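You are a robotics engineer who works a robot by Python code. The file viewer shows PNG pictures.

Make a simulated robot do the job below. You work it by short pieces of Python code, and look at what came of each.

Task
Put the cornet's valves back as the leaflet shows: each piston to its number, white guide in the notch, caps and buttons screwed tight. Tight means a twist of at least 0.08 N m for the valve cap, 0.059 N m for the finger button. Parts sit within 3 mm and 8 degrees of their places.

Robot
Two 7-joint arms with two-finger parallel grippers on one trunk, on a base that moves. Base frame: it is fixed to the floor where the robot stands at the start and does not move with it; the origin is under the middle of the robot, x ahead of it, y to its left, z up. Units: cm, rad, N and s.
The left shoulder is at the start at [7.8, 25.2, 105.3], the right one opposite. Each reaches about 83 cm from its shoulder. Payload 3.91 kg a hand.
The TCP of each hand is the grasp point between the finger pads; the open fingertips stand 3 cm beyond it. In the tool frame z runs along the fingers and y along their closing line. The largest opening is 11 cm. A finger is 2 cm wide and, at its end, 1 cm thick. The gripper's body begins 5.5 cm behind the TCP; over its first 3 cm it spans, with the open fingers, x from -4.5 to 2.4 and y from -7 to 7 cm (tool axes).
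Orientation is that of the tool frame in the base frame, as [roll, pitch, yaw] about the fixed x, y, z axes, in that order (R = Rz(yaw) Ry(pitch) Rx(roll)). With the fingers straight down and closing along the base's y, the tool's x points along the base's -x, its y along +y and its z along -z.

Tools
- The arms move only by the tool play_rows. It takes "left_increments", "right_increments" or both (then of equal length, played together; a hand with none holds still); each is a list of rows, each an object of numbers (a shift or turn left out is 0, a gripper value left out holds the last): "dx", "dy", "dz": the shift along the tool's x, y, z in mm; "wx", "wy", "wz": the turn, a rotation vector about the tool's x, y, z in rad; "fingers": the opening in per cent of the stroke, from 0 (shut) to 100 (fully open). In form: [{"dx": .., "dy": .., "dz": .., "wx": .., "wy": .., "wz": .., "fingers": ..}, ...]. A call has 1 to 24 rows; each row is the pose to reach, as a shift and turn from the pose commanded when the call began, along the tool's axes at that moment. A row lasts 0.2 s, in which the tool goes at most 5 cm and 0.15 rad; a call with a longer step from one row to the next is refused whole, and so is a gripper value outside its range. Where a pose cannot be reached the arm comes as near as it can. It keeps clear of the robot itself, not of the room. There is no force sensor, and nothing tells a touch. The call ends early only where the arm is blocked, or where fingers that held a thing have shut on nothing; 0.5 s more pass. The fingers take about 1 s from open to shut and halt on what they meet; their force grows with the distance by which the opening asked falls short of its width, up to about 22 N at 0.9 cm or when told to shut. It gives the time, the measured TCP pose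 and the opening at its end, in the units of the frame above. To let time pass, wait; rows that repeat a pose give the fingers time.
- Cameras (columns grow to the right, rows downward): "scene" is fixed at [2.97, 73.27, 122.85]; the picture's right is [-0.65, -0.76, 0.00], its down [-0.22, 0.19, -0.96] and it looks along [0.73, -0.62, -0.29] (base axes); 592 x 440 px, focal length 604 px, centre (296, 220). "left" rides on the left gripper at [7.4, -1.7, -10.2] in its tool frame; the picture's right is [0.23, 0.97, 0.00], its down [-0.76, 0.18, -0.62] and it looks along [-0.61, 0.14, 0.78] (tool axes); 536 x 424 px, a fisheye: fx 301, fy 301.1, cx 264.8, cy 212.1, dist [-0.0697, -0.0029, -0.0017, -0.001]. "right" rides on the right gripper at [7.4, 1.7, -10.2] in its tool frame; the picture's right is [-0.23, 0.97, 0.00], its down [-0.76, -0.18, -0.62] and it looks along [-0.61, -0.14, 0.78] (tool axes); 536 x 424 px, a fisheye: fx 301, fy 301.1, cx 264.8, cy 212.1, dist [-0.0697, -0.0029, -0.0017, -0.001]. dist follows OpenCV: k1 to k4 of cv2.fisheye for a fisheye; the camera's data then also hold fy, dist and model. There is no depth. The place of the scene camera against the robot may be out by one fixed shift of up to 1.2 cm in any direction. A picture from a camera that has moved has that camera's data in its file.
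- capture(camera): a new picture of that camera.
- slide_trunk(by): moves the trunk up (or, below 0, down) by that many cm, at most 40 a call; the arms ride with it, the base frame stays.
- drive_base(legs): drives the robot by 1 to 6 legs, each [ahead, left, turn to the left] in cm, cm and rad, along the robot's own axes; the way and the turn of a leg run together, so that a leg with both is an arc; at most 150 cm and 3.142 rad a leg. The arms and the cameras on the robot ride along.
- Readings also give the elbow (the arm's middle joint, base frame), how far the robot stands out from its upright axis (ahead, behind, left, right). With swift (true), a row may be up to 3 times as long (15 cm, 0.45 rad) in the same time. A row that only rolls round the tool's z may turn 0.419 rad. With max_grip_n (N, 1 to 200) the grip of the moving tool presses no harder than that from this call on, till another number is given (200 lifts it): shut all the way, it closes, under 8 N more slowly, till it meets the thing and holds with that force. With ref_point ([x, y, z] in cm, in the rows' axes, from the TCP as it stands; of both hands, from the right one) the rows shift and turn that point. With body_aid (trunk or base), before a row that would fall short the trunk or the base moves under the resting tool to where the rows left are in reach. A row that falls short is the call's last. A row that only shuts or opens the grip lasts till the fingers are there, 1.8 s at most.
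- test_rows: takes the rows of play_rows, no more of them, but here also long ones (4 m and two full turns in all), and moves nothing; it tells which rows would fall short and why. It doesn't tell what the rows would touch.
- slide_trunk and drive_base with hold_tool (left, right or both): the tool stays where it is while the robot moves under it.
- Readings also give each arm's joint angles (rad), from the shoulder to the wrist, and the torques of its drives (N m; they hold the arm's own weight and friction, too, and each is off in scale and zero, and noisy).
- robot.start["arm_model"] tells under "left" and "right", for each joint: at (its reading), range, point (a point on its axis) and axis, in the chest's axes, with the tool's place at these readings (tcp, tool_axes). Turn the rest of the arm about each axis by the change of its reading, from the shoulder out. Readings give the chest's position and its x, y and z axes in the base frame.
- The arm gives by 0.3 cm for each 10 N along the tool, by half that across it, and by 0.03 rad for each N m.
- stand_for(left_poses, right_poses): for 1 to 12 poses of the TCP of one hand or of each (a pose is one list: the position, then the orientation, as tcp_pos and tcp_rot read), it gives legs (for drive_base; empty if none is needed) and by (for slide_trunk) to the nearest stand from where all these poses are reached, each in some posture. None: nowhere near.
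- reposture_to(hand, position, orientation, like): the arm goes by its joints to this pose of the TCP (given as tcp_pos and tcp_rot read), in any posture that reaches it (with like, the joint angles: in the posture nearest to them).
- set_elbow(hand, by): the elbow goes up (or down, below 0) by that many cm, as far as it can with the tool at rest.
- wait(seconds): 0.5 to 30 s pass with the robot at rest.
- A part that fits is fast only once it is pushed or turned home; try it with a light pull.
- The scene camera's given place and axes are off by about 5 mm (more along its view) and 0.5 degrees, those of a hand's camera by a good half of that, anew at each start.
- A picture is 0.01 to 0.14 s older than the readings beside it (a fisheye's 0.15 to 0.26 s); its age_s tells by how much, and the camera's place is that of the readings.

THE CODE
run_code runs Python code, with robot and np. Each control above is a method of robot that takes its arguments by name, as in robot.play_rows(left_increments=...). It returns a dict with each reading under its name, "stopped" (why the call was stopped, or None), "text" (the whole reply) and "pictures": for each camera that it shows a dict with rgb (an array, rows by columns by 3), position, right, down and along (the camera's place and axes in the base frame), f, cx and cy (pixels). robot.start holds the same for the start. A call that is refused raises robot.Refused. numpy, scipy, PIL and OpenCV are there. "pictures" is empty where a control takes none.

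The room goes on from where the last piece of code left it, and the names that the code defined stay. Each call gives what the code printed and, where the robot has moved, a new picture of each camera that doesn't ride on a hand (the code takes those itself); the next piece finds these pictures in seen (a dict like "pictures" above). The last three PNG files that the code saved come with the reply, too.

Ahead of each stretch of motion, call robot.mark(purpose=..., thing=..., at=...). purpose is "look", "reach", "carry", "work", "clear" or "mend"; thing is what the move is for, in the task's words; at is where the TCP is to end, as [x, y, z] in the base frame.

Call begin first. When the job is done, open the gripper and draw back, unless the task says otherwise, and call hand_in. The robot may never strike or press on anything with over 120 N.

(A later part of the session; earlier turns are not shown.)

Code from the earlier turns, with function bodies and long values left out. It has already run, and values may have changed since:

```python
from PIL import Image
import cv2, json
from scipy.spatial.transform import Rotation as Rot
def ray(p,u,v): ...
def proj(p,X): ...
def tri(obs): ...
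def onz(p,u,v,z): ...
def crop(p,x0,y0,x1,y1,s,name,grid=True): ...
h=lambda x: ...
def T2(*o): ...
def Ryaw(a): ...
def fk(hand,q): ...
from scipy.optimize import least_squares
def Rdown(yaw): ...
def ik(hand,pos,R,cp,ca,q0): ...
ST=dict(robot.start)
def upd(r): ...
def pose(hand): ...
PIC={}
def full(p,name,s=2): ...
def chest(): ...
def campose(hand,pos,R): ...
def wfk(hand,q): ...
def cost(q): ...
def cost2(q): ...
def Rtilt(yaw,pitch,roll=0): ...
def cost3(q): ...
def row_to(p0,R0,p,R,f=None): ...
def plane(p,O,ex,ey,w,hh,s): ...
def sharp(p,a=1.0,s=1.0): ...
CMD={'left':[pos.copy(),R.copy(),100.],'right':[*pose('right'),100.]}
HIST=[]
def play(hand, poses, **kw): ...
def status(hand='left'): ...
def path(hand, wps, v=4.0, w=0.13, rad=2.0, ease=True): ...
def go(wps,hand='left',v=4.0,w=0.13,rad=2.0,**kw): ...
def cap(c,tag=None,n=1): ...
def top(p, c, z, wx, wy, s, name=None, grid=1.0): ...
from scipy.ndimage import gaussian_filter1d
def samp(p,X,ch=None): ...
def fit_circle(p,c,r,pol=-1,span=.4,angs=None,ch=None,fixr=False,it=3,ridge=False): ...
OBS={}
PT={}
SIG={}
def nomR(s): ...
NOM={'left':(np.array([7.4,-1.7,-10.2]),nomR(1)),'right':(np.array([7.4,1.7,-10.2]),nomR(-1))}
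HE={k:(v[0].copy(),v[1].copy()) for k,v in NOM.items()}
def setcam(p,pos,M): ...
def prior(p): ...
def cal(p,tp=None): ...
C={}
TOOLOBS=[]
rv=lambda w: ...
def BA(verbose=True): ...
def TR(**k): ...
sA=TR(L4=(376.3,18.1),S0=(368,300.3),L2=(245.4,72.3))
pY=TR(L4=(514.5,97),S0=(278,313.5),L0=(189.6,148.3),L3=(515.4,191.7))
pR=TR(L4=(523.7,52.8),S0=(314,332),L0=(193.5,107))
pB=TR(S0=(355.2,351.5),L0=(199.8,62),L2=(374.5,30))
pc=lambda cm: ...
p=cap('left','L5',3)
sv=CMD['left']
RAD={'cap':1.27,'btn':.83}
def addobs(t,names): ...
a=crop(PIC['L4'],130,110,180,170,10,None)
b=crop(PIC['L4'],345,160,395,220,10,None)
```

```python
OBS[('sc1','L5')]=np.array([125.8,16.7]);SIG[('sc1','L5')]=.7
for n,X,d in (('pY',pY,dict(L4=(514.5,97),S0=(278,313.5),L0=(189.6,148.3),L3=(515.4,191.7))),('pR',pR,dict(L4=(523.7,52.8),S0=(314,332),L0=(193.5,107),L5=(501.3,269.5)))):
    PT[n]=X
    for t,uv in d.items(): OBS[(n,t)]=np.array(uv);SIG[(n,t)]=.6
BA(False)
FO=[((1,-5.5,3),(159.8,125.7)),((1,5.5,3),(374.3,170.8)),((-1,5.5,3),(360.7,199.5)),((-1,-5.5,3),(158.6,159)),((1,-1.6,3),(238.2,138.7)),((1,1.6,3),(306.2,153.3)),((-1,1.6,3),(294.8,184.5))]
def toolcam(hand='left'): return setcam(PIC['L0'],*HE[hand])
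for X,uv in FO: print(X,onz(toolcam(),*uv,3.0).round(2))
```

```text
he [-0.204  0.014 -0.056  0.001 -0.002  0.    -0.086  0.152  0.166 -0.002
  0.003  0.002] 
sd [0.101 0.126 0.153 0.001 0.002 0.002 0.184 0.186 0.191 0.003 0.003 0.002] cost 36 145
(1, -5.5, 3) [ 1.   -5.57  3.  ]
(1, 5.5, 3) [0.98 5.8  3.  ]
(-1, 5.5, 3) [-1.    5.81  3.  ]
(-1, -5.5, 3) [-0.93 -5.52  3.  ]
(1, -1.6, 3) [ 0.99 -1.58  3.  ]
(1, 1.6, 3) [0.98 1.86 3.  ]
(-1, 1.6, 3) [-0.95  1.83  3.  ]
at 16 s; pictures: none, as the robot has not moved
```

```python
TOOLOBS[:]=[(np.array([X[0]*.97,X[1]+np.sign(X[1])*.095,3.0]),np.array(uv),.8) for X,uv in FO]
BA();C['S5']=cal(PIC['S5'])
for X,uv in FO: print(X,onz(toolcam(),*uv,3.0).round(2))
sA=TR(L5=(382.3,151),S5=(370.2,319.3));sB=TR(L5=(287,198.5),L4=(398.2,42.3),S0=(347.8,302.3));sC=TR(L5=(435,177),L4=(455.8,10),S0=(359.3,331.5))
def circ(c,r,n=48):
    a=np.linspace(0,2*np.pi,n);return np.array(c)+r*np.c_[np.cos(a),np.sin(a),0*a]
def over(p,curves,box=None,s=8,name=None,m=15,col=(0,255,255)):
    U=[proj(p,c) for c in curves]
    if box is None:
        A=np.vstack(U);H,W=p['rgb'].shape[:2];box=(max(0,int(A[:,0].min()-m)),max(0,int(A[:,1].min()-m)),min(W,int(A[:,0].max()+m)),min(H,int(A[:,1].max()+m)))
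    im=crop(p,*box,s,None)
    for u in U:
        for q in (u-box[:2]+.5)*s-.5: cv2.circle(im,(int(round(q[0])),int(round(q[1]))),1,col,-1)
    if name: Image.fromarray(im).save(name)
    return im
over(C['L5'],[circ([*s_[:2],z],.7) for s_ in (sA,sB,sC) for z in (PT['b1'][2],s_[2])],s=6,name='a.png');
```

```text
he [-0.293 -0.114  0.081  0.    -0.002 -0.002 -0.176  0.109  0.258 -0.001
  0.002  0.002] 
sd [0.04  0.029 0.051 0.001 0.002 0.002 0.178 0.167 0.174 0.003 0.003 0.002] cost 42 159
L0 [ 0.067  0.003  0.131 -0.    -0.    -0.   ] max res 0.39
L1 [-0.152 -0.021  0.014 -0.     0.    -0.   ] max res 0.4
L2 [-0.008  0.028  0.003  0.001  0.     0.   ] max res 0.39
L3 [-0.034 -0.026  0.002 -0.     0.     0.001] max res 0.47
L4 [ 0.095  0.024 -0.024 -0.    -0.001 -0.001] max res 0.82
L5 [-0.033 -0.029  0.011 -0.     0.     0.001] max res 0.4
R0 [ 0.089 -0.085 -0.081 -0.001 -0.    -0.   ] max res 0.12
R1 [-0.019  0.022 -0.07  -0.     0.     0.   ] max res 0.31
R2 [-0.001  0.016  0.01   0.001  0.    -0.   ] max res 0.11
S0 [-0.093 -0.108 -0.233 -0.005  0.004 -0.013] max res 0.64
b1 [43.12  3.39 78.89] [0.08 0.09 0.1 ]
b2 [42.4  27.21 78.89] [0.09 0.09 0.1 ]
b3 [65.21 28.01 78.89] [0.09 0.08 0.1 ]
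b4 [66.    4.03 78.89] [0.08 0.07 0.1 ]
btnA [51.44 17.1  80.17] [0.07 0.07 0.09]
btnB [57.43 22.01 80.17] [0.06 0.07 0.09]
btnC [62.46 12.92 80.17] [0.07 0.06 0.09]
c1 [69.7  -9.85 91.47] [0.06 0.05 0.08]
c2 [72.7  -9.76 91.47] [0.06 0.05 0.08]
c3 [75.7  -9.68 91.47] [0.06 0.05 0.08]
capA [46.43 19.18 80.09] [0.07 0.07 0.09]
capB [45.29 12.06 80.09] [0.07 0.06 0.09]
capC [47.61  7.5  80.09] [0.07 0.06 0.09]
pR [54.02 24.65 86.38] [0.08 0.09 0.09]
pY [60.99 24.88 86.45] [0.09 0.09 0.1 ]
sc1 [61.09 -6.57 78.98] [0.08 0.08 0.14]
sc2 [ 61.3  -13.76  79.08] [0.12 0.14 0.17]
(1, -5.5, 3) [ 0.96 -5.64  3.  ]
(1, 5.5, 3) [0.97 5.61 3.  ]
(-1, 5.5, 3) [-0.99  5.63  3.  ]
(-1, -5.5, 3) [-0.94 -5.59  3.  ]
(1, -1.6, 3) [ 0.97 -1.69  3.  ]
(1, 1.6, 3) [0.96 1.72 3.  ]
(-1, 1.6, 3) [-0.95  1.69  3.  ]
[56.98 10.35 82.49] [[0.1, -0.2], [-0.1, -0.0]]
[63.16  8.7  82.58] [[0.3, 1.7], [-0.6, -0.5], [0.1, 0.2]]
[55.23 14.6  82.57] [[0.4, 0.3], [-0.3, -0.0], [0.0, 0.0]]
at 16 s; pictures: a.png
```

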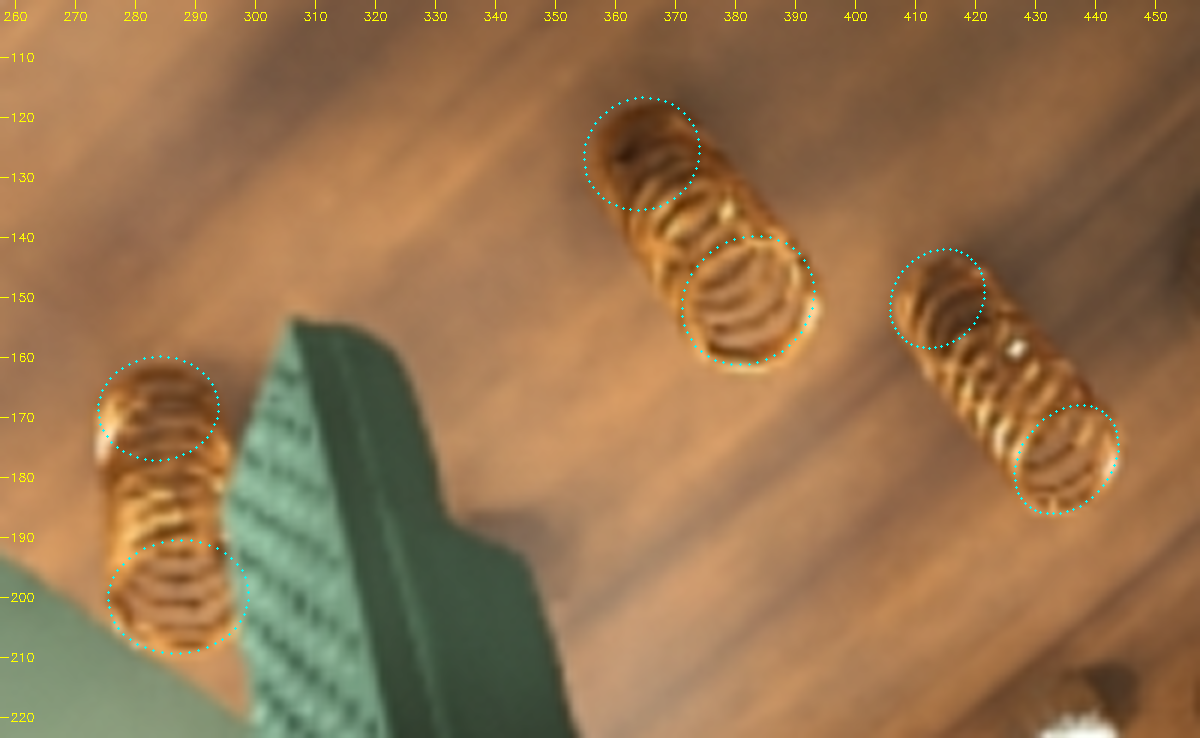

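```python
ZB=78.9
robot.mark(purpose='reach',thing='first spring',at=[63.17,8.73,84.3])
go([([63.17,8.73,86.8],Rdown(.15),None),([63.17,8.73,84.3],Rdown(0.03),None)],v=2,rad=.8)
p=cap('left','L6',2);C['L6']=cal(p);full(p,'a.png');over(C['L6'],[circ([63.17,8.73,z],.7) for z in (ZB,82.55)],s=8,m=40,name='b.png');
```

```text
t 17.3 cmd [63.17  8.73 84.3 ] err [-0.05 -0.03 -0.16] [-0.003  0.002 -0.006] gap 3.18 q [1.787, 0.991, -1.513, 1.691, 1.414, -1.431, 0.738] tau [16.33, 4.16, 7.16, 2.05, -0.25, 0.04, 0.16] chest z 114.1
at 17 s; pictures: scene, a.png, b.png
```

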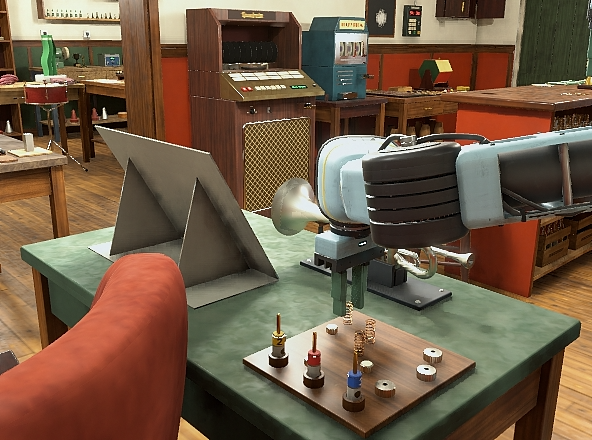

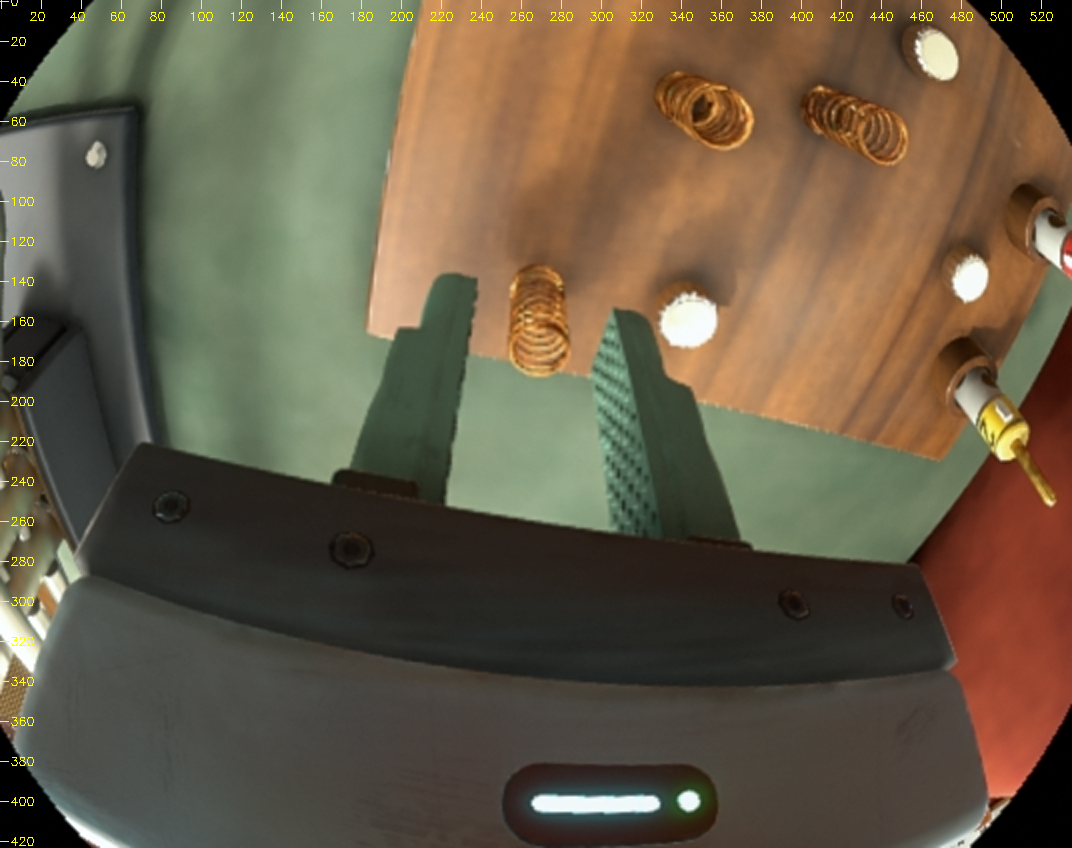

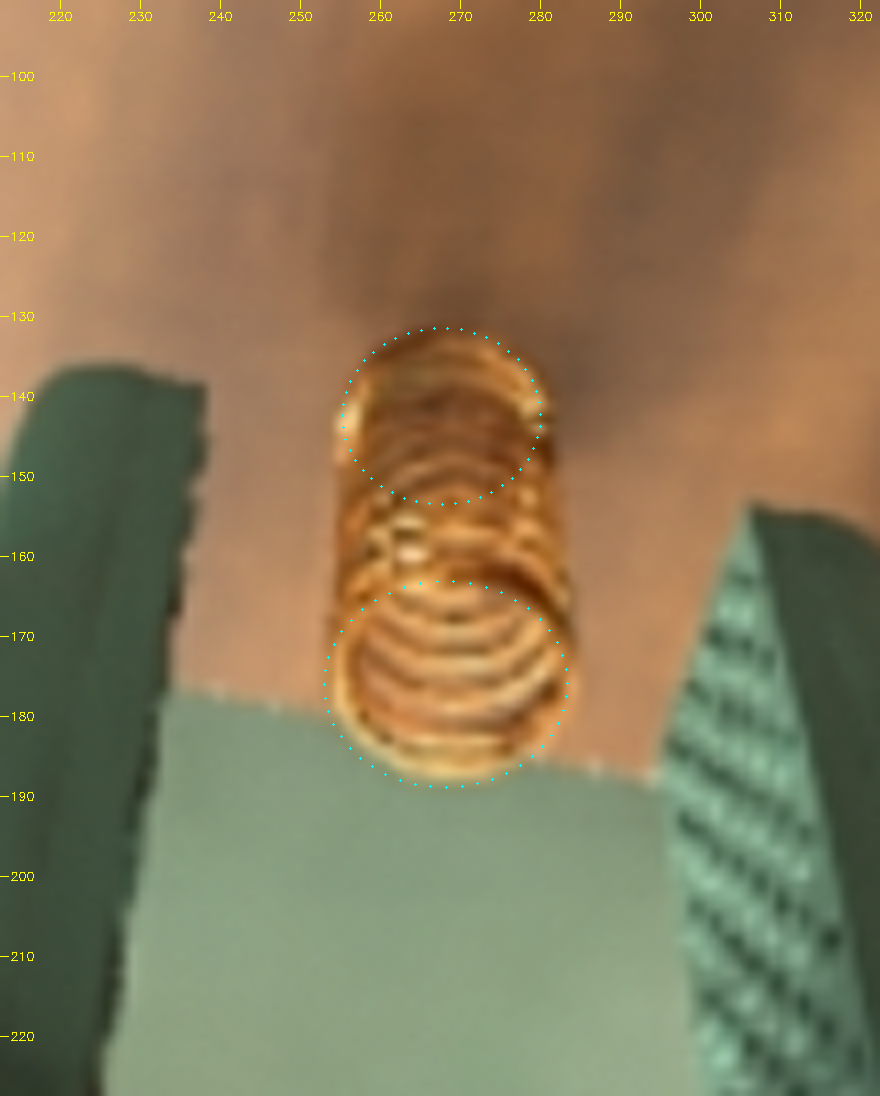

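```python
def grip(f,n=None,hand='left'):
    kw={} if n is None else dict(max_grip_n=n)
    r=play(hand,[(CMD[hand][0],CMD[hand][1],f)],**kw);status(hand);return r
grip(0,7)
p=cap('left','L7',2);C['L7']=cal(p)
assert 1.0<ST['left_finger_gap']<1.6
robot.mark(purpose='carry',thing='spring into casing 3',at=[75.7,-9.68,94.8])
go([([63.17,8.73,92],None,None),([74.5,-8,99.5],None,None),([75.7,-9.68,97.3],None,None)],rad=4)
p=cap('left','L8',2);C['L8']=cal(p);full(p,'a.png')
def tw(p,X): return p['tp'][0]+np.asarray(X)@p['tp'][1].T
over(C['L8'],[circ(PT[n],1.04) for n in('c1','c2','c3')]+[tw(C['L8'],circ([0,0,z],.7)) for z in(5.35,1.7)],s=7,m=20,name='b.png');
```

```text
t 19.1 cmd [63.17  8.73 84.3 ] err [-0.06 -0.02 -0.15] [-0.003  0.002 -0.006] gap 1.37 q [1.787, 0.991, -1.513, 1.691, 1.414, -1.431, 0.738] tau [16.08, 3.73, 6.89, 2.01, -0.16, 0.03, 0.12] chest z 114.1
t 21.5 cmd [75.7  -9.68 97.3 ] err [-0.05  0.19 -0.1 ] [-0.001  0.004 -0.006] gap 1.37 q [2.033, 0.33, -1.44, 1.037, 1.501, -1.679, 0.735] tau [22.68, 1.68, 5.78, 1.78, -0.25, 0.11, 0.12] chest z 114.31
at 22 s; pictures: scene, a.png, b.png
```

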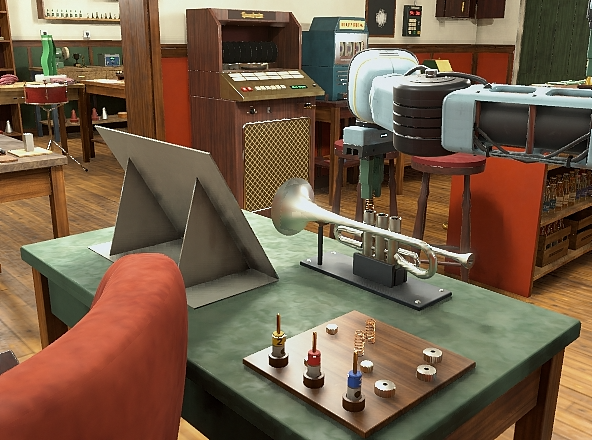

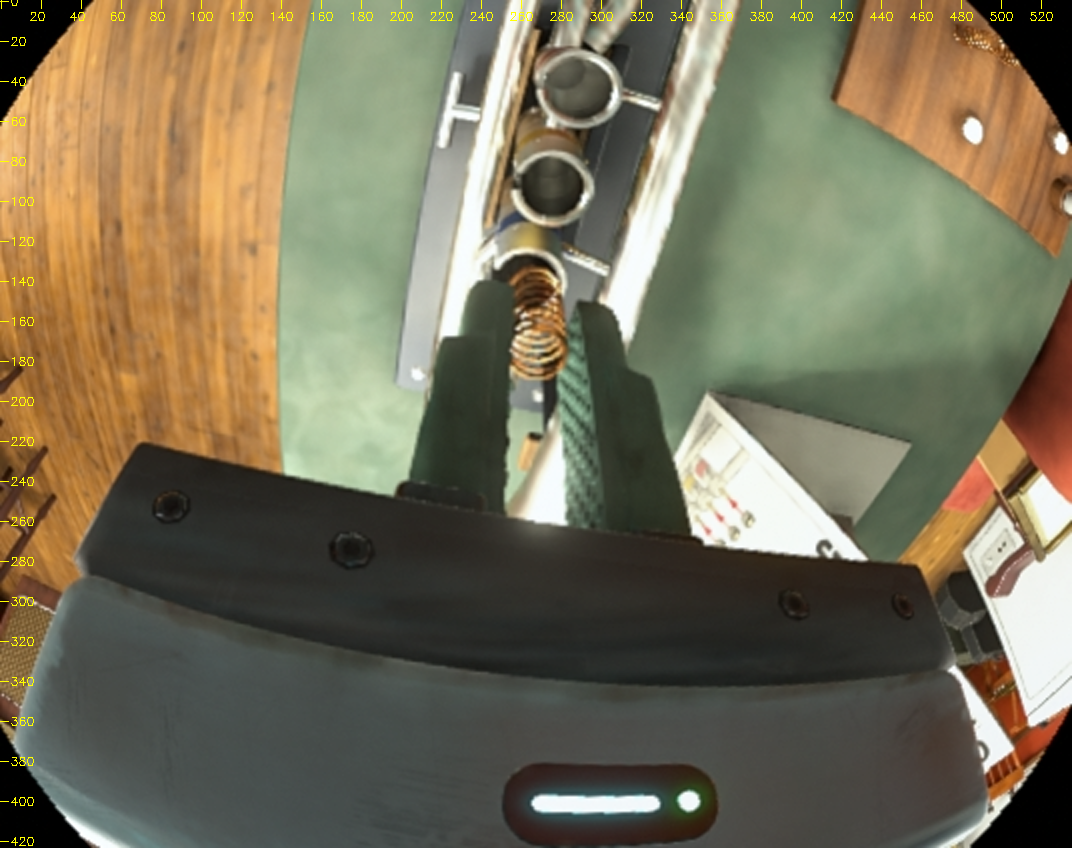

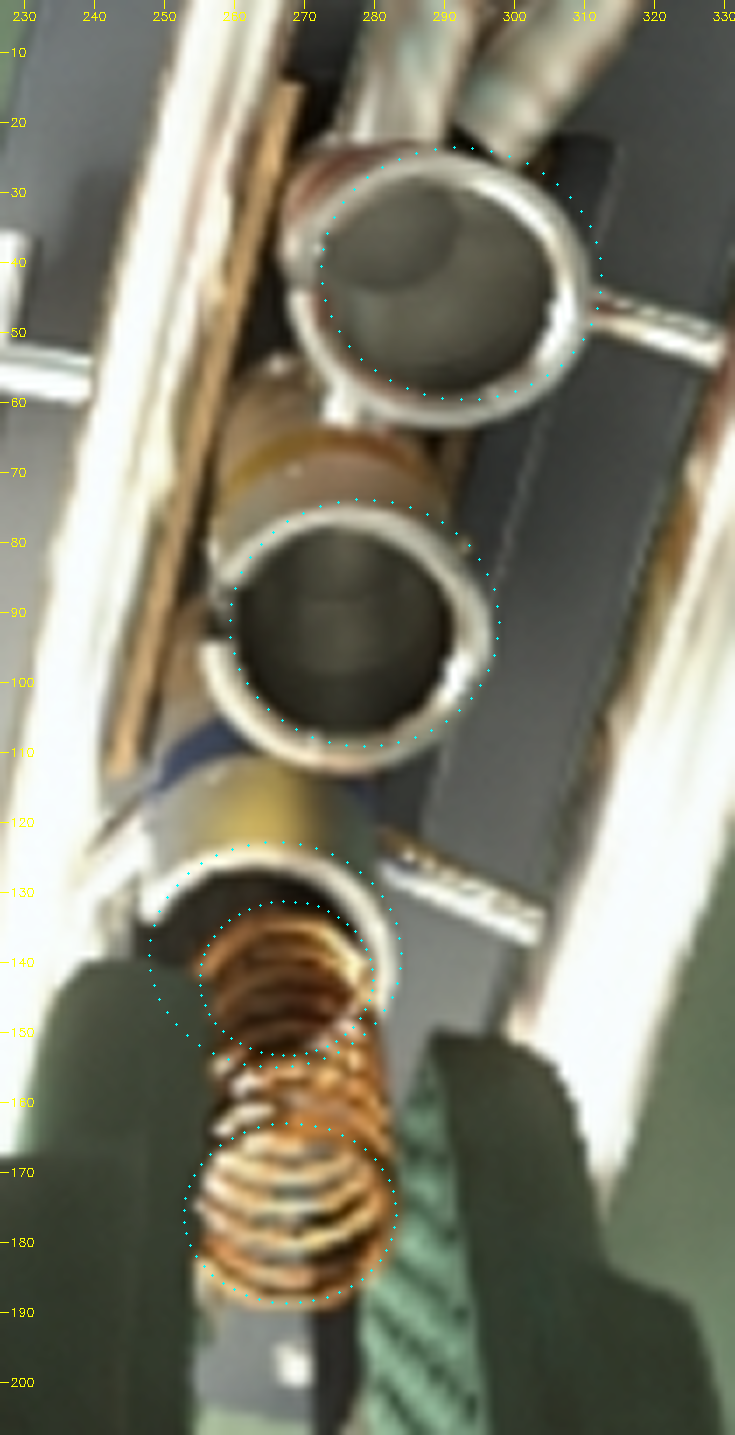

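```python
for t in ['L4','L5','L6','L7','L8']:
    p=PIC[t];M=Rot.from_matrix(np.c_[p['right'],p['down'],p['along']]).as_matrix();R2=M@NOM['left'][1].T;p2=p['position']-R2@NOM['left'][0]
    print(t,'tcp',(p['tcp']-p['cmd'][0]).round(2),Rot.from_matrix(p['R']@p['cmd'][1].T).as_rotvec().round(4),'cam',(p2-p['cmd'][0]).round(2),Rot.from_matrix(R2@p['cmd'][1].T).as_rotvec().round(4))
for h_ in HIST:
    s_=h_[5];cp_=np.array(s_['chest position']);ca_=np.array(s_['chest axes']).T;pp,RR,_=fk('left',s_['left_joint angles'])
    print('fk',(ca_@pp+cp_-h_[1]).round(2),Rot.from_matrix(ca_@RR@h_[2].T).as_rotvec().round(4),cp_)
for n in('c1','c2'):
    for pol,r0 in((1,.87),(-1,1.13)): print(n,fit_circle(C['L8'],PT[n]+[.1,-.12,0],r0,pol=pol,span=.15,angs=np.arange(-60,240,5)))
top(C['L8'],PT['c2'],PT['c2'][2],10,4,120,'a.png')
qr=np.array(ST['right_joint angles'])
tgt=PT['c2']+[0,0,1]
for nm,xt in(('up',[0,0,1]),('fwd',[1,0,0]),('back',[-1,0,0]),('upback',[-1,0,1])):
  for az in(0,.25):
    view=np.array([np.sin(az),np.cos(az),-.15]);view/=np.linalg.norm(view);x=np.array(xt,float);x-=view*(x@view);x/=np.linalg.norm(x)
    a=.2;z=view*np.cos(a)+x*np.sin(a);x=x*np.cos(a)-view*np.sin(a);R=np.c_[x,np.cross(z,x),z];pos=tgt-21*view-R@NOM['right'][0]
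    q,e,m=ik('right',pos,R,*chest(),qr)
    print(nm,az,pos.round(1),'tip',(pos+3*z).round(1),'wrist',(pos-19*z).round(1),q.round(2),round(e,2),round(m,2),proj(campose('right',pos,R),tgt).round(),robot.test_rows(right_increments=[row_to(*pose('right'),pos,R)])['text'])
```

```text
L4 tcp [-0.11  0.03  0.05] [0.0006 0.     0.0016] cam [ 0.12 -0.1   0.09] [-0.0009 -0.0001  0.0007]
L5 tcp [0.02 0.   0.04] [0.0059 0.0009 0.0016] cam [0.11 0.   0.11] [ 0.005  -0.0013 -0.0001]
L6 tcp [-0.05 -0.03 -0.16] [-0.0026  0.0019 -0.0064] cam [ 0.09  0.01 -0.08] [-0.0022  0.0035 -0.0045]
L7 tcp [-0.06 -0.02 -0.15] [-0.0026  0.0019 -0.0064] cam [ 0.08  0.02 -0.07] [-0.002   0.0032 -0.0042]
L8 tcp [-0.05  0.19 -0.1 ] [-0.0007  0.004  -0.0064] cam [ 0.07  0.09 -0.07] [-0.0028  0.0052 -0.0032]
fk [ 0.01 -0.08  0.06] [-0.002  -0.0006  0.0012] [ 16.14 -25.04 114.23]
fk [ 0.14 -0.03  0.12] [ 0.005  -0.0018  0.0006] [ 16.31 -24.95 113.94]
fk [ 0.06 -0.06 -0.05] [-0.0023  0.0032 -0.0033] [ 16.28 -25.01 114.1 ]
fk [ 0.06 -0.06 -0.05] [-0.0023  0.0032 -0.0033] [ 16.28 -25.01 114.1 ]
fk [0.06 0.05 0.06] [-0.0006  0.0066 -0.0024] [ 16.31 -25.06 114.31]
c1 (array([ 69.90421795, -10.03088156,  91.47450222]), np.float64(0.9183656891122032), np.float64(0.01626941032275614), 60)
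c1 (array([69.88567324, -9.95659011, 91.47450222]), np.float64(1.1222057704407178), np.float64(0.006812910549590212), 58)
c2 (array([72.82508718, -9.91066098, 91.47449152]), np.float64(0.8787109487063693), np.float64(0.01743394068694004), 60)
c2 (array([72.86803186, -9.87922506, 91.47449152]), np.float64(1.1172604942322184), np.float64(0.0075868607249323095), 59)
up 0 [ 71.  -20.   88.7] tip [ 71.  -17.   88.9] wrist [ 71.  -38.9  87.7] [ 1.38  0.19 -1.06  0.92 -0.56  0.98 -1.78] 0.0 0.59 [279.  71.] every row is in reach
up 0.25 [ 68.5 -19.2  88.7] tip [ 69.3 -16.3  88.9] wrist [ 63.8 -37.6  87.7] [ 1.16  0.28 -0.93  1.33 -0.84  0.57 -1.6 ] 0.0 0.68 [279.  71.] every row is in reach
fwd 0 [ 67.5 -18.9  95.6] tip [ 68.1 -16.   95.1] wrist [ 63.7 -37.4  98.3] [ 2.31  0.29 -2.11  1.53 -2.86 -0.24 -3.  ] 12.74 0.0 [279.  71.] right hand would fall short: row 1 (row 1: joint 5, 7 at its end (1 is at the shoulder); short by 8.9 cm and 0.75 rad; another posture of the arm reaches the last pose; with body_aid the robot looks for a place from which the rows are in reach)
fwd 0.25 [ 65.3 -17.4  95.4] tip [ 66.6 -14.7  95. ] wrist [ 57.1 -34.3  98. ] [ 2.34  0.28 -2.07  1.79 -2.86  0.28 -3.  ] 11.86 0.0 [279.  71.] right hand would fall short: row 1 (row 1: joint 5, 7 at its end (1 is at the shoulder); short by 10.1 cm and 0.803 rad; another posture of the arm reaches the last pose; with body_aid the robot looks for a place from which the rows are in reach)
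back 0 [ 77.9 -19.4  92.2] tip [ 77.3 -16.5  91.8] wrist [ 81.7 -37.9  95. ] [ 1.49 -0.11 -0.29  0.61 -1.57  1.46 -3.  ] 4.27 0.0 [279.  71.] right hand would fall short: row 1 (row 1: joint 7 at its end (1 is at the shoulder); short by 4.1 cm and 0.14 rad; the last pose is in reach with the trunk moved by -10.0 cm; with body_aid the robot looks for a place from which the rows are in reach)
back 0.25 [ 75.4 -20.4  92.4] tip [ 75.6 -17.5  91.9] wrist [ 74.5 -39.2  95.3] [ 1.37  0.02 -0.53  0.89 -1.37  1.16 -2.95] 0.0 0.05 [279.  71.] every row is in reach
upback 0 [ 75.2 -19.9  89.1] tip [ 74.8 -16.9  89. ] wrist [ 77.9 -38.7  89.2] [ 1.64 -0.09 -1.36  0.19 -0.28  1.41 -2.7 ] 1.16 0.15 [279.  71.] right hand would fall short: row 1 (row 1: the arm is stretched; short by 1.4 cm and 0.052 rad; the last pose is in reach with the trunk moved by -15.0 cm; with body_aid the robot looks for a place from which the rows are in reach)
upback 0.25 [ 72.6 -20.2  89.1] tip [ 73.  -17.2  89. ] wrist [ 70.6 -39.1  89.2] [ 1.23  0.11 -0.67  1.01 -1.09  0.98 -2.31] 0.0 0.51 [279.  71.] every row is in reach
at 22 s; pictures: scene, a.png
```

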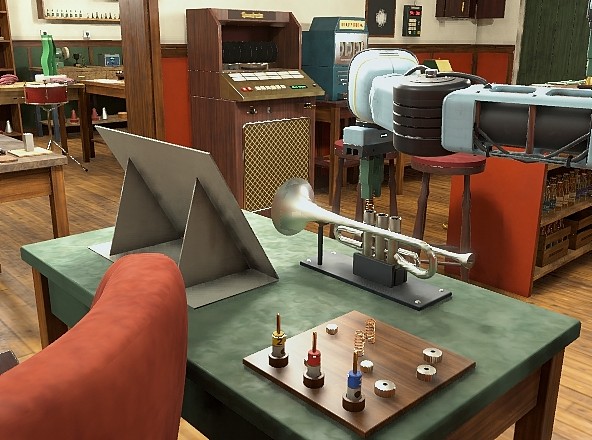

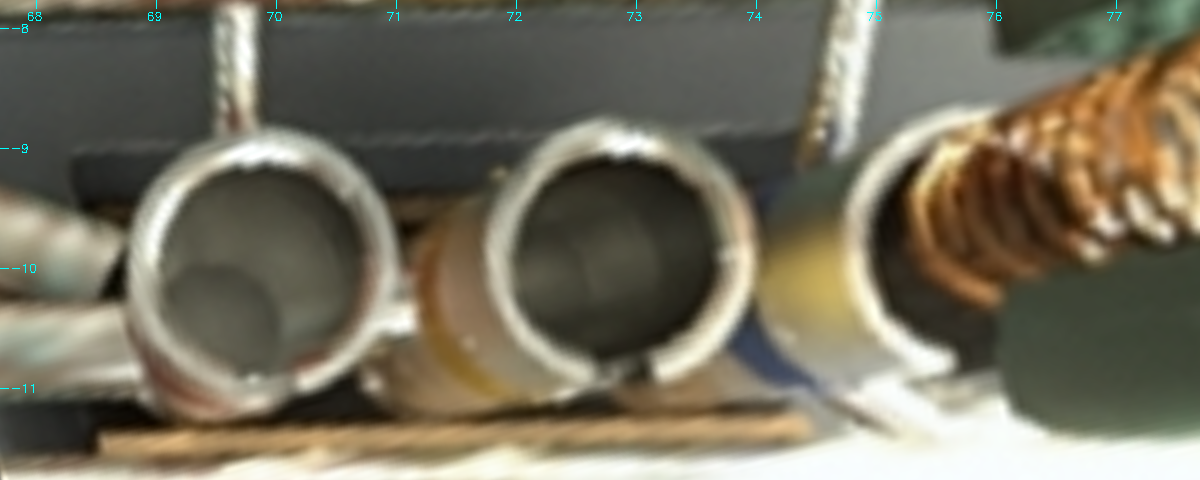

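```python
view=np.array([0,1,-.15]);view/=np.linalg.norm(view);x=np.array([0,0,1.]);x-=view*(x@view);x/=np.linalg.norm(x)
a=.24;z=view*np.cos(a)+x*np.sin(a);x=x*np.cos(a)-view*np.sin(a);RR_=np.c_[x,np.cross(z,x),z];posR=tgt-21*view-RR_@NOM['right'][0]
print(posR,proj(campose('right',posR,RR_),[tgt,tgt+[0,0,5]]))
robot.mark(purpose='look',thing='valve casings from the side',at=posR.round(1).tolist())
go([(posR+[-2,-8,2],RR_,None),(posR,None,None)],hand='right',rad=5)
status()
p=cap('right','R8',3);C['R8']=cal(p);full(p,'a.png')
p=cap('left','L8b',2);C['L8b']=cal(p)
def side(p,c,wx,wz,s,name=None,grid=1.0):
    O=np.array([c[0]-wx/2,c[1],c[2]+wz/2]);im=plane(p,O,np.array([1.,0,0]),np.array([0,0,-1.]),wx,wz,s).copy()
    for x in np.arange(np.ceil(O[0]/grid)*grid,O[0]+wx,grid):
        X=int(round((x-O[0])*s));cv2.line(im,(X,0),(X,8),(255,0,255),1);cv2.putText(im,'%g'%x,(X-10,20),0,.4,(255,0,255),1)
    for y in np.arange(np.ceil((O[2]-wz)/grid)*grid,O[2],grid):
        Y=int(round((O[2]-y)*s));cv2.line(im,(0,Y),(8,Y),(255,0,255),1);cv2.putText(im,'%g'%y,(10,Y+4),0,.4,(255,0,255),1)
    if name: Image.fromarray(im).save(name)
    return im
side(sharp(C['R8'],1,1.3),PT['c2'],11,10,90,'b.png');
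```

```text
[ 70.99902312 -19.70026104  89.14837099] [[282.0475449   81.89820611]
 [265.63281419  16.44409734]]
t 26.0 cmd [ 71.   -19.7   89.15] err [ 0.16  0.21 -0.14] [ 0.001 -0.001  0.004] gap 11.0 q [1.368, 0.168, -1.011, 0.902, -0.572, 1.011, -1.785] tau [14.04, -1.52, 2.23, 4.31, 0.87, -0.13, -0.29] chest z 113.91
t 26.0 cmd [75.7  -9.68 97.3 ] err [-0.07  0.22 -0.05] [-0.001  0.002 -0.006] gap 1.37 q [2.053, 0.335, -1.463, 1.044, 1.522, -1.669, 0.738] tau [22.15, 1.54, 5.83, 1.46, -0.13, 0.01, 0.06] chest z 113.91
at 26 s; pictures: scene, a.png, b.png
```

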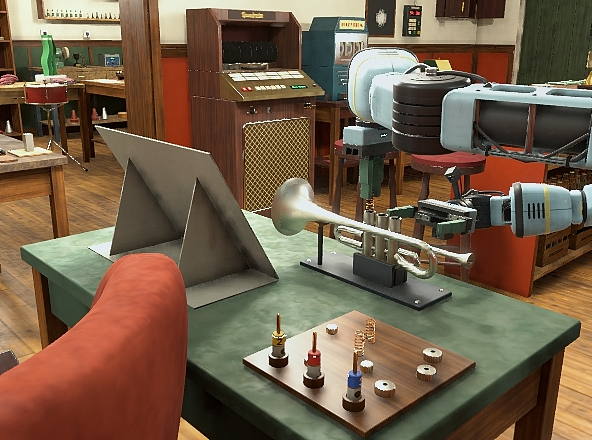

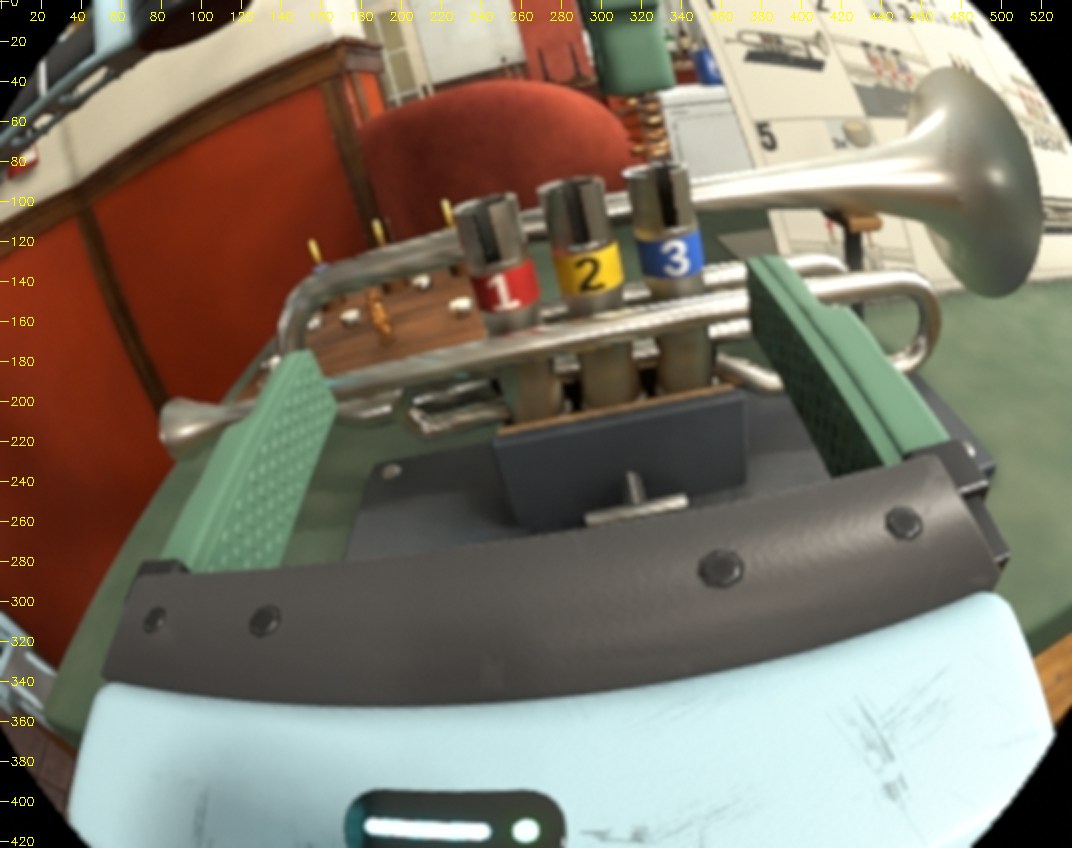

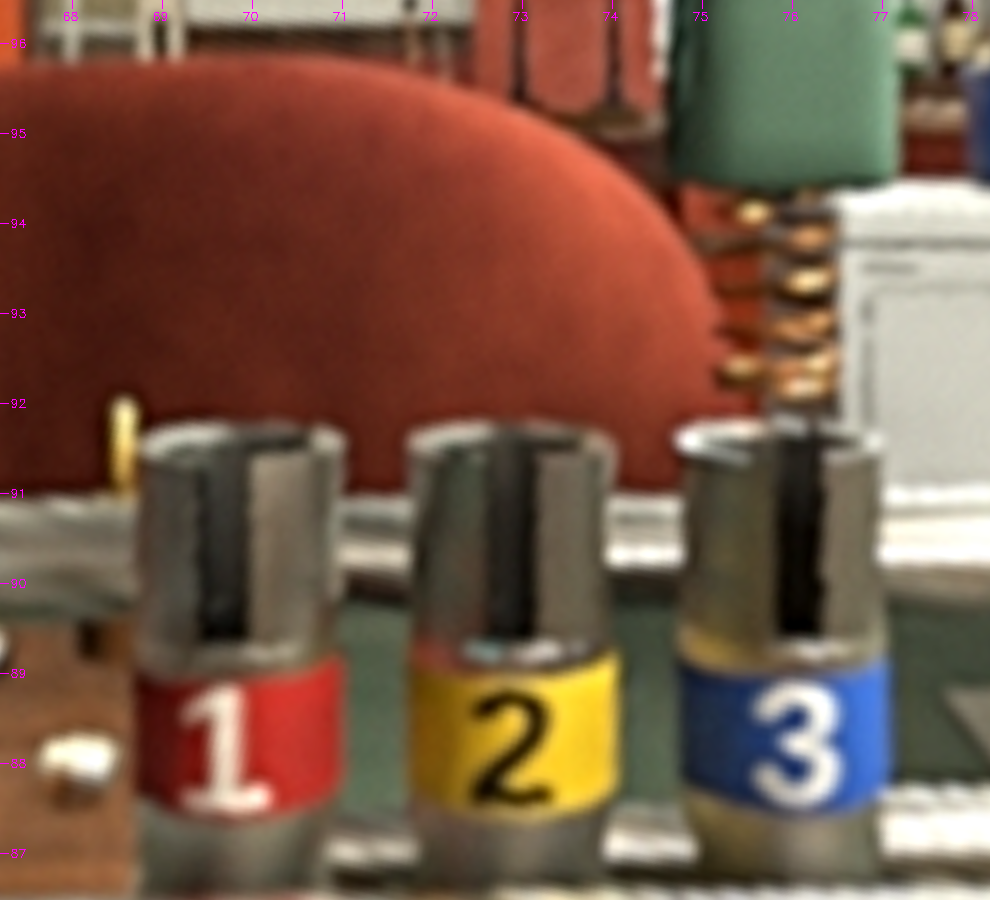

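```python
CAS={i:PT['c%d'%i].copy() for i in(1,2,3)};ZT=CAS[1][2]
def prior2(p):
    q={k:v for k,v in p.items() if k!='cmd'};return prior(q)
def locate(p,feats,quiet=False):
    # feats: (centre, radius, angles, polarity); returns camera refined so that the circles fit the map
    pos,R=prior2(p);c=cal(p,(pos,R));ob=[];off=np.zeros(3)
    for X,r0,angs,pol in feats:
        best=None
        for d in ([off] if ob else [np.array([a,b,0]) for a in(-.12,0,.12) for b in(-.12,0,.12)]):
            f=fit_circle(c,X+d,r0,pol=pol,span=.16,angs=angs,fixr=True)
            if f and f[3]>.55*len(angs) and (best is None or f[2]/f[3]<best[2]/best[3]): best=f
        if not quiet: print('  feat',np.round(X,1),None if best is None else((best[0]-X).round(3)[:2],round(best[2],3),best[3],len(angs)))
        if best and best[2]<.03: ob.append((X,proj(c,best[0]),.25 if angs[-1]-angs[0]>220 else .4));off=best[0]-X
    def f(x):
        cc=cal(p,(pos+x[:3],rv(x[3:])@R));return np.concatenate([x[:2]/.15,x[2:3]/.06,x[3:]/.002]+[(proj(cc,X)-uv)/s for X,uv,s in ob])
    s=least_squares(f,np.zeros(6),x_scale=[.1]*3+[.002]*3);c=cal(p,(pos+s.x[:3],rv(s.x[3:])@R))
    print('  tool at',c['tp'][0].round(3),'minus cmd',(c['tp'][0]-p['cmd'][0]).round(3),'minus reading',s.x[:3].round(3),'rot vs cmd',Rot.from_matrix(c['tp'][1]@p['cmd'][1].T).as_rotvec().round(4))
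    return c
FULL=np.arange(-60,240,5);NEAR=np.arange(90,245,5)
rim=lambda i,a=FULL:(CAS[i],1.115,a,-1)
for t in('L8','L8b'):
    C[t]=locate(PIC[t],[rim(1),rim(2),rim(3,NEAR)]);print('spring bottom',(tw(C[t],[0,0,5.35])-CAS[3]).round(2))
# side reference: measure band edges
c=C['R8']
for i in(1,2,3):
    xs=CAS[i][0]+np.linspace(-1.4,1.7,156)
    v,_=samp(c,np.stack([xs,0*xs+CAS[i][1],0*xs+88.4],-1),lambda im:(im.max(2)-im.min(2)))
    g=gaussian_filter1d(v,2,order=1);a,b=xs[g[:50].argmax()],xs[100+g[100:].argmin()];print(i,a,b,(a+b)/2-CAS[i][0])
side(sharp(C['R8'],1,1.3),CAS[3],5,6,180,'b.png',.5);
```

```text
feat [69.7 -9.8 91.5] (array([ 0.182, -0.056]), np.float64(0.008), 58, 60)
  feat [72.7 -9.8 91.5] (array([ 0.156, -0.07 ]), np.float64(0.008), 59, 60)
  feat [75.7 -9.7 91.5] (array([ 0.118, -0.07 ]), np.float64(0.011), 31, 31)
  tool at [75.535 -9.482 97.275] minus cmd [-0.165  0.198 -0.025] minus reading [-0.174  0.058  0.062] rot vs cmd [-0.0017  0.0046 -0.0044]
spring bottom [-0.19  0.19  0.45]
  feat [69.7 -9.8 91.5] (array([0.007, 0.055]), np.float64(0.022), 57, 60)
  feat [72.7 -9.8 91.5] (array([0.017, 0.035]), np.float64(0.015), 60, 60)
  feat [75.7 -9.7 91.5] (array([0.002, 0.051]), np.float64(0.011), 31, 31)
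  tool at [75.66  -9.547 97.295] minus cmd [-0.04   0.133 -0.005] minus reading [-0.011 -0.044 -0.003] rot vs cmd [-0.0002  0.0019 -0.0042]
spring bottom [-0.05  0.13  0.47]
1 69.23618955287385 70.99618955287384 0.4200000000000017
2 71.75902311754419 74.03902311754419 0.20000000000000284
3 74.86259020010168 77.10259020010169 0.28000000000000114
at 26 s; pictures: b.png
```

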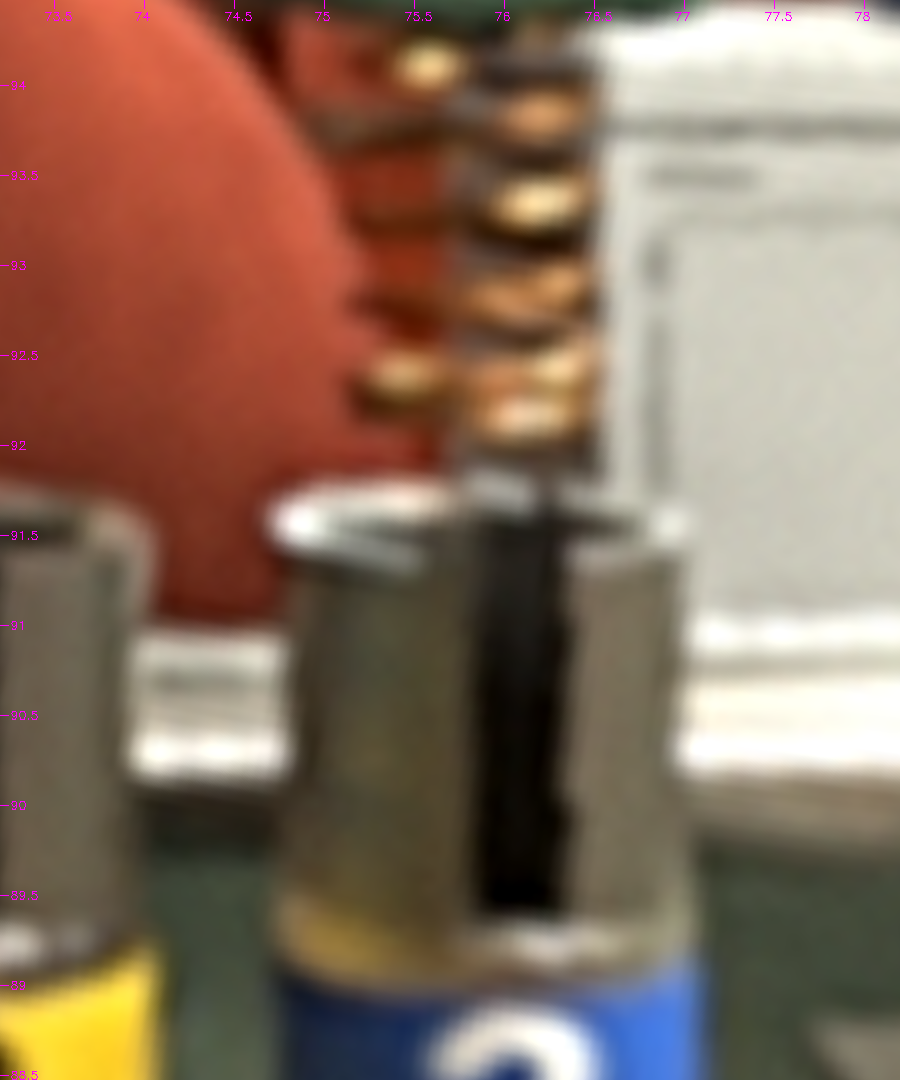

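```python
SREF=dict(C['R8']);SREF['position']=SREF['position']+[-.17,0,-.09]
def side_cam(tag=None,n=2):
    p=cap('right',tag,n);q=dict(SREF);q['rgb']=p['rgb']
    O=np.array([68,-10.8,89.3]);args=(np.array([1.,0,0]),np.array([0,0,-1.]))
    T=plane(SREF,O,*args,9.4,2.2,100).astype(np.float32);I=plane(q,O+[-.8,0,.8],*args,11,3.8,100).astype(np.float32)
    m=cv2.matchTemplate(I,T,cv2.TM_CCOEFF_NORMED);j,i=np.unravel_index(m.argmax(),m.shape)
    d=np.array([(i-80)/100,0,-(j-80)/100]);q['position']=q['position']-d
    print('  side shift',d,round(float(m.max()),3))
    if tag:C[tag]=q
    return q
robot.mark(purpose='carry',thing='spring into casing 3',at=[75.74,-9.81,94.8])
go([([75.74,-9.81,97.1],None,None),([75.74,-9.81,94.8],None,None)],v=.6,rad=.05)
p=cap('left','L9',2);C['L9']=locate(p,[rim(1),rim(2)])
side(sharp(side_cam('R9'),1,1.3),CAS[2],11,8,90,'b.png');crop(p,220,10,340,210,5,'a.png');
```

```text
t 27.5 cmd [75.74 -9.81 94.8 ] err [0.05 0.09 0.12] [-0.003  0.002 -0.006] gap 1.37 q [2.012, 0.332, -1.468, 1.042, 1.497, -1.634, 0.738] tau [21.93, 1.8, 5.39, 1.3, -0.23, 0.11, 0.12] chest z 113.91
  feat [69.7 -9.8 91.5] (array([0.044, 0.033]), np.float64(0.013), 58, 60)
  feat [72.7 -9.8 91.5] (array([0.052, 0.018]), np.float64(0.024), 57, 60)
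  tool at [75.739 -9.769 94.86 ] minus cmd [-0.001  0.041  0.06 ] minus reading [-0.045 -0.021 -0.015] rot vs cmd [-0.0014  0.0036 -0.0051]
  side shift [-0.06  0.    0.05] 0.988
at 27 s; pictures: scene, b.png, a.png
```

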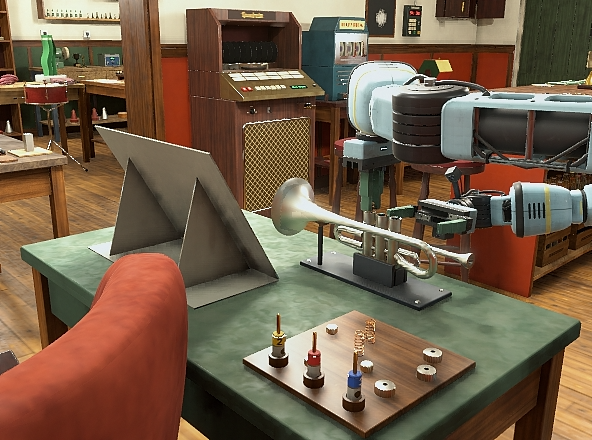

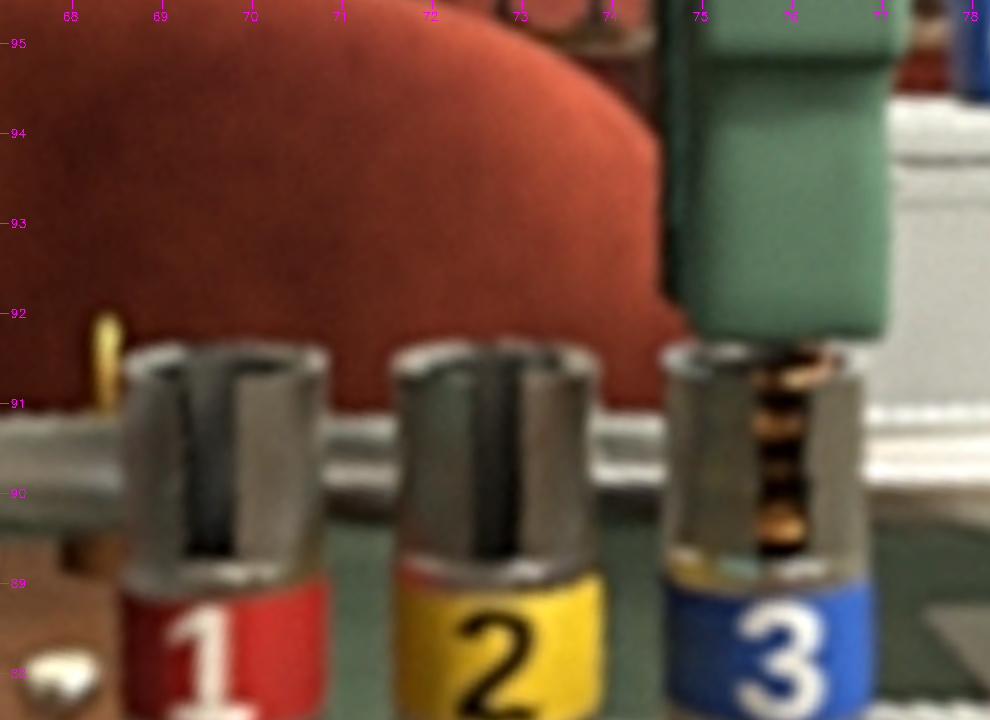

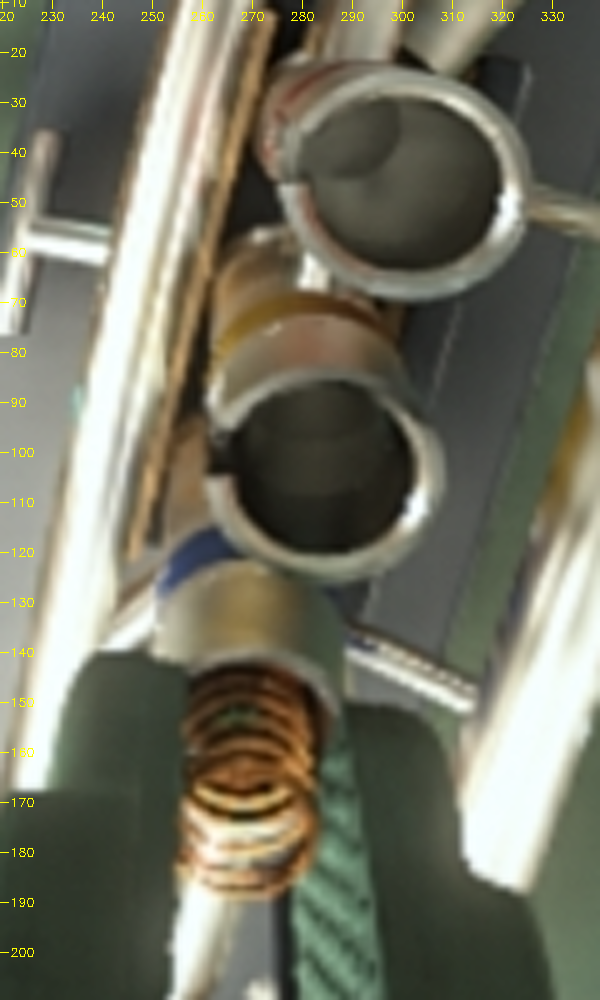

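```python
robot.mark(purpose='clear',thing='spring in casing 3',at=[75.74,-9.81,94.8])
grip(pc(3.2),10)
p=cap('left','L10');a=crop(p,220,10,340,210,4,None);b=side(side_cam('R10'),CAS[2],11,8,100);Image.fromarray(np.hstack([a,b])).save('c.png')
robot.mark(purpose='reach',thing='second spring',at=[57.0,10.35,84.3])
go([([75,-9,98],None,None),([66,0,96.5],None,None),([57.02,10.35,90.5],None,None),([57.02,10.35,86.6],None,None)],rad=3)
p=cap('left','L11',2);C['L11']=cal(p);full(p,'a.png');over(C['L11'],[circ([57.0,10.35,z],.7) for z in (ZB,82.55)],s=8,m=30,name='b.png');
print(C['L11']['tp'][0])
```

```text
t 28.0 cmd [75.74 -9.81 94.8 ] err [0.05 0.1  0.1 ] [-0.001  0.002 -0.006] gap 3.18 q [2.012, 0.332, -1.468, 1.042, 1.497, -1.634, 0.738] tau [22.48, 1.0, 5.68, 1.61, -0.17, 0.06, 0.1] chest z 113.91
  side shift [-0.07  0.    0.04] 0.977
t 30.8 cmd [57.02 10.35 86.6 ] err [-0.05 -0.01 -0.02] [-0.003  0.002 -0.006] gap 3.18 q [1.785, 1.178, -1.487, 1.948, 1.424, -1.463, 0.805] tau [14.21, 3.73, 6.7, 1.77, -0.13, -0.1, 0.08] chest z 114.09
[57.02520757 10.32500444 86.57661634]
at 31 s; pictures: scene, c.png, a.png, b.png
```

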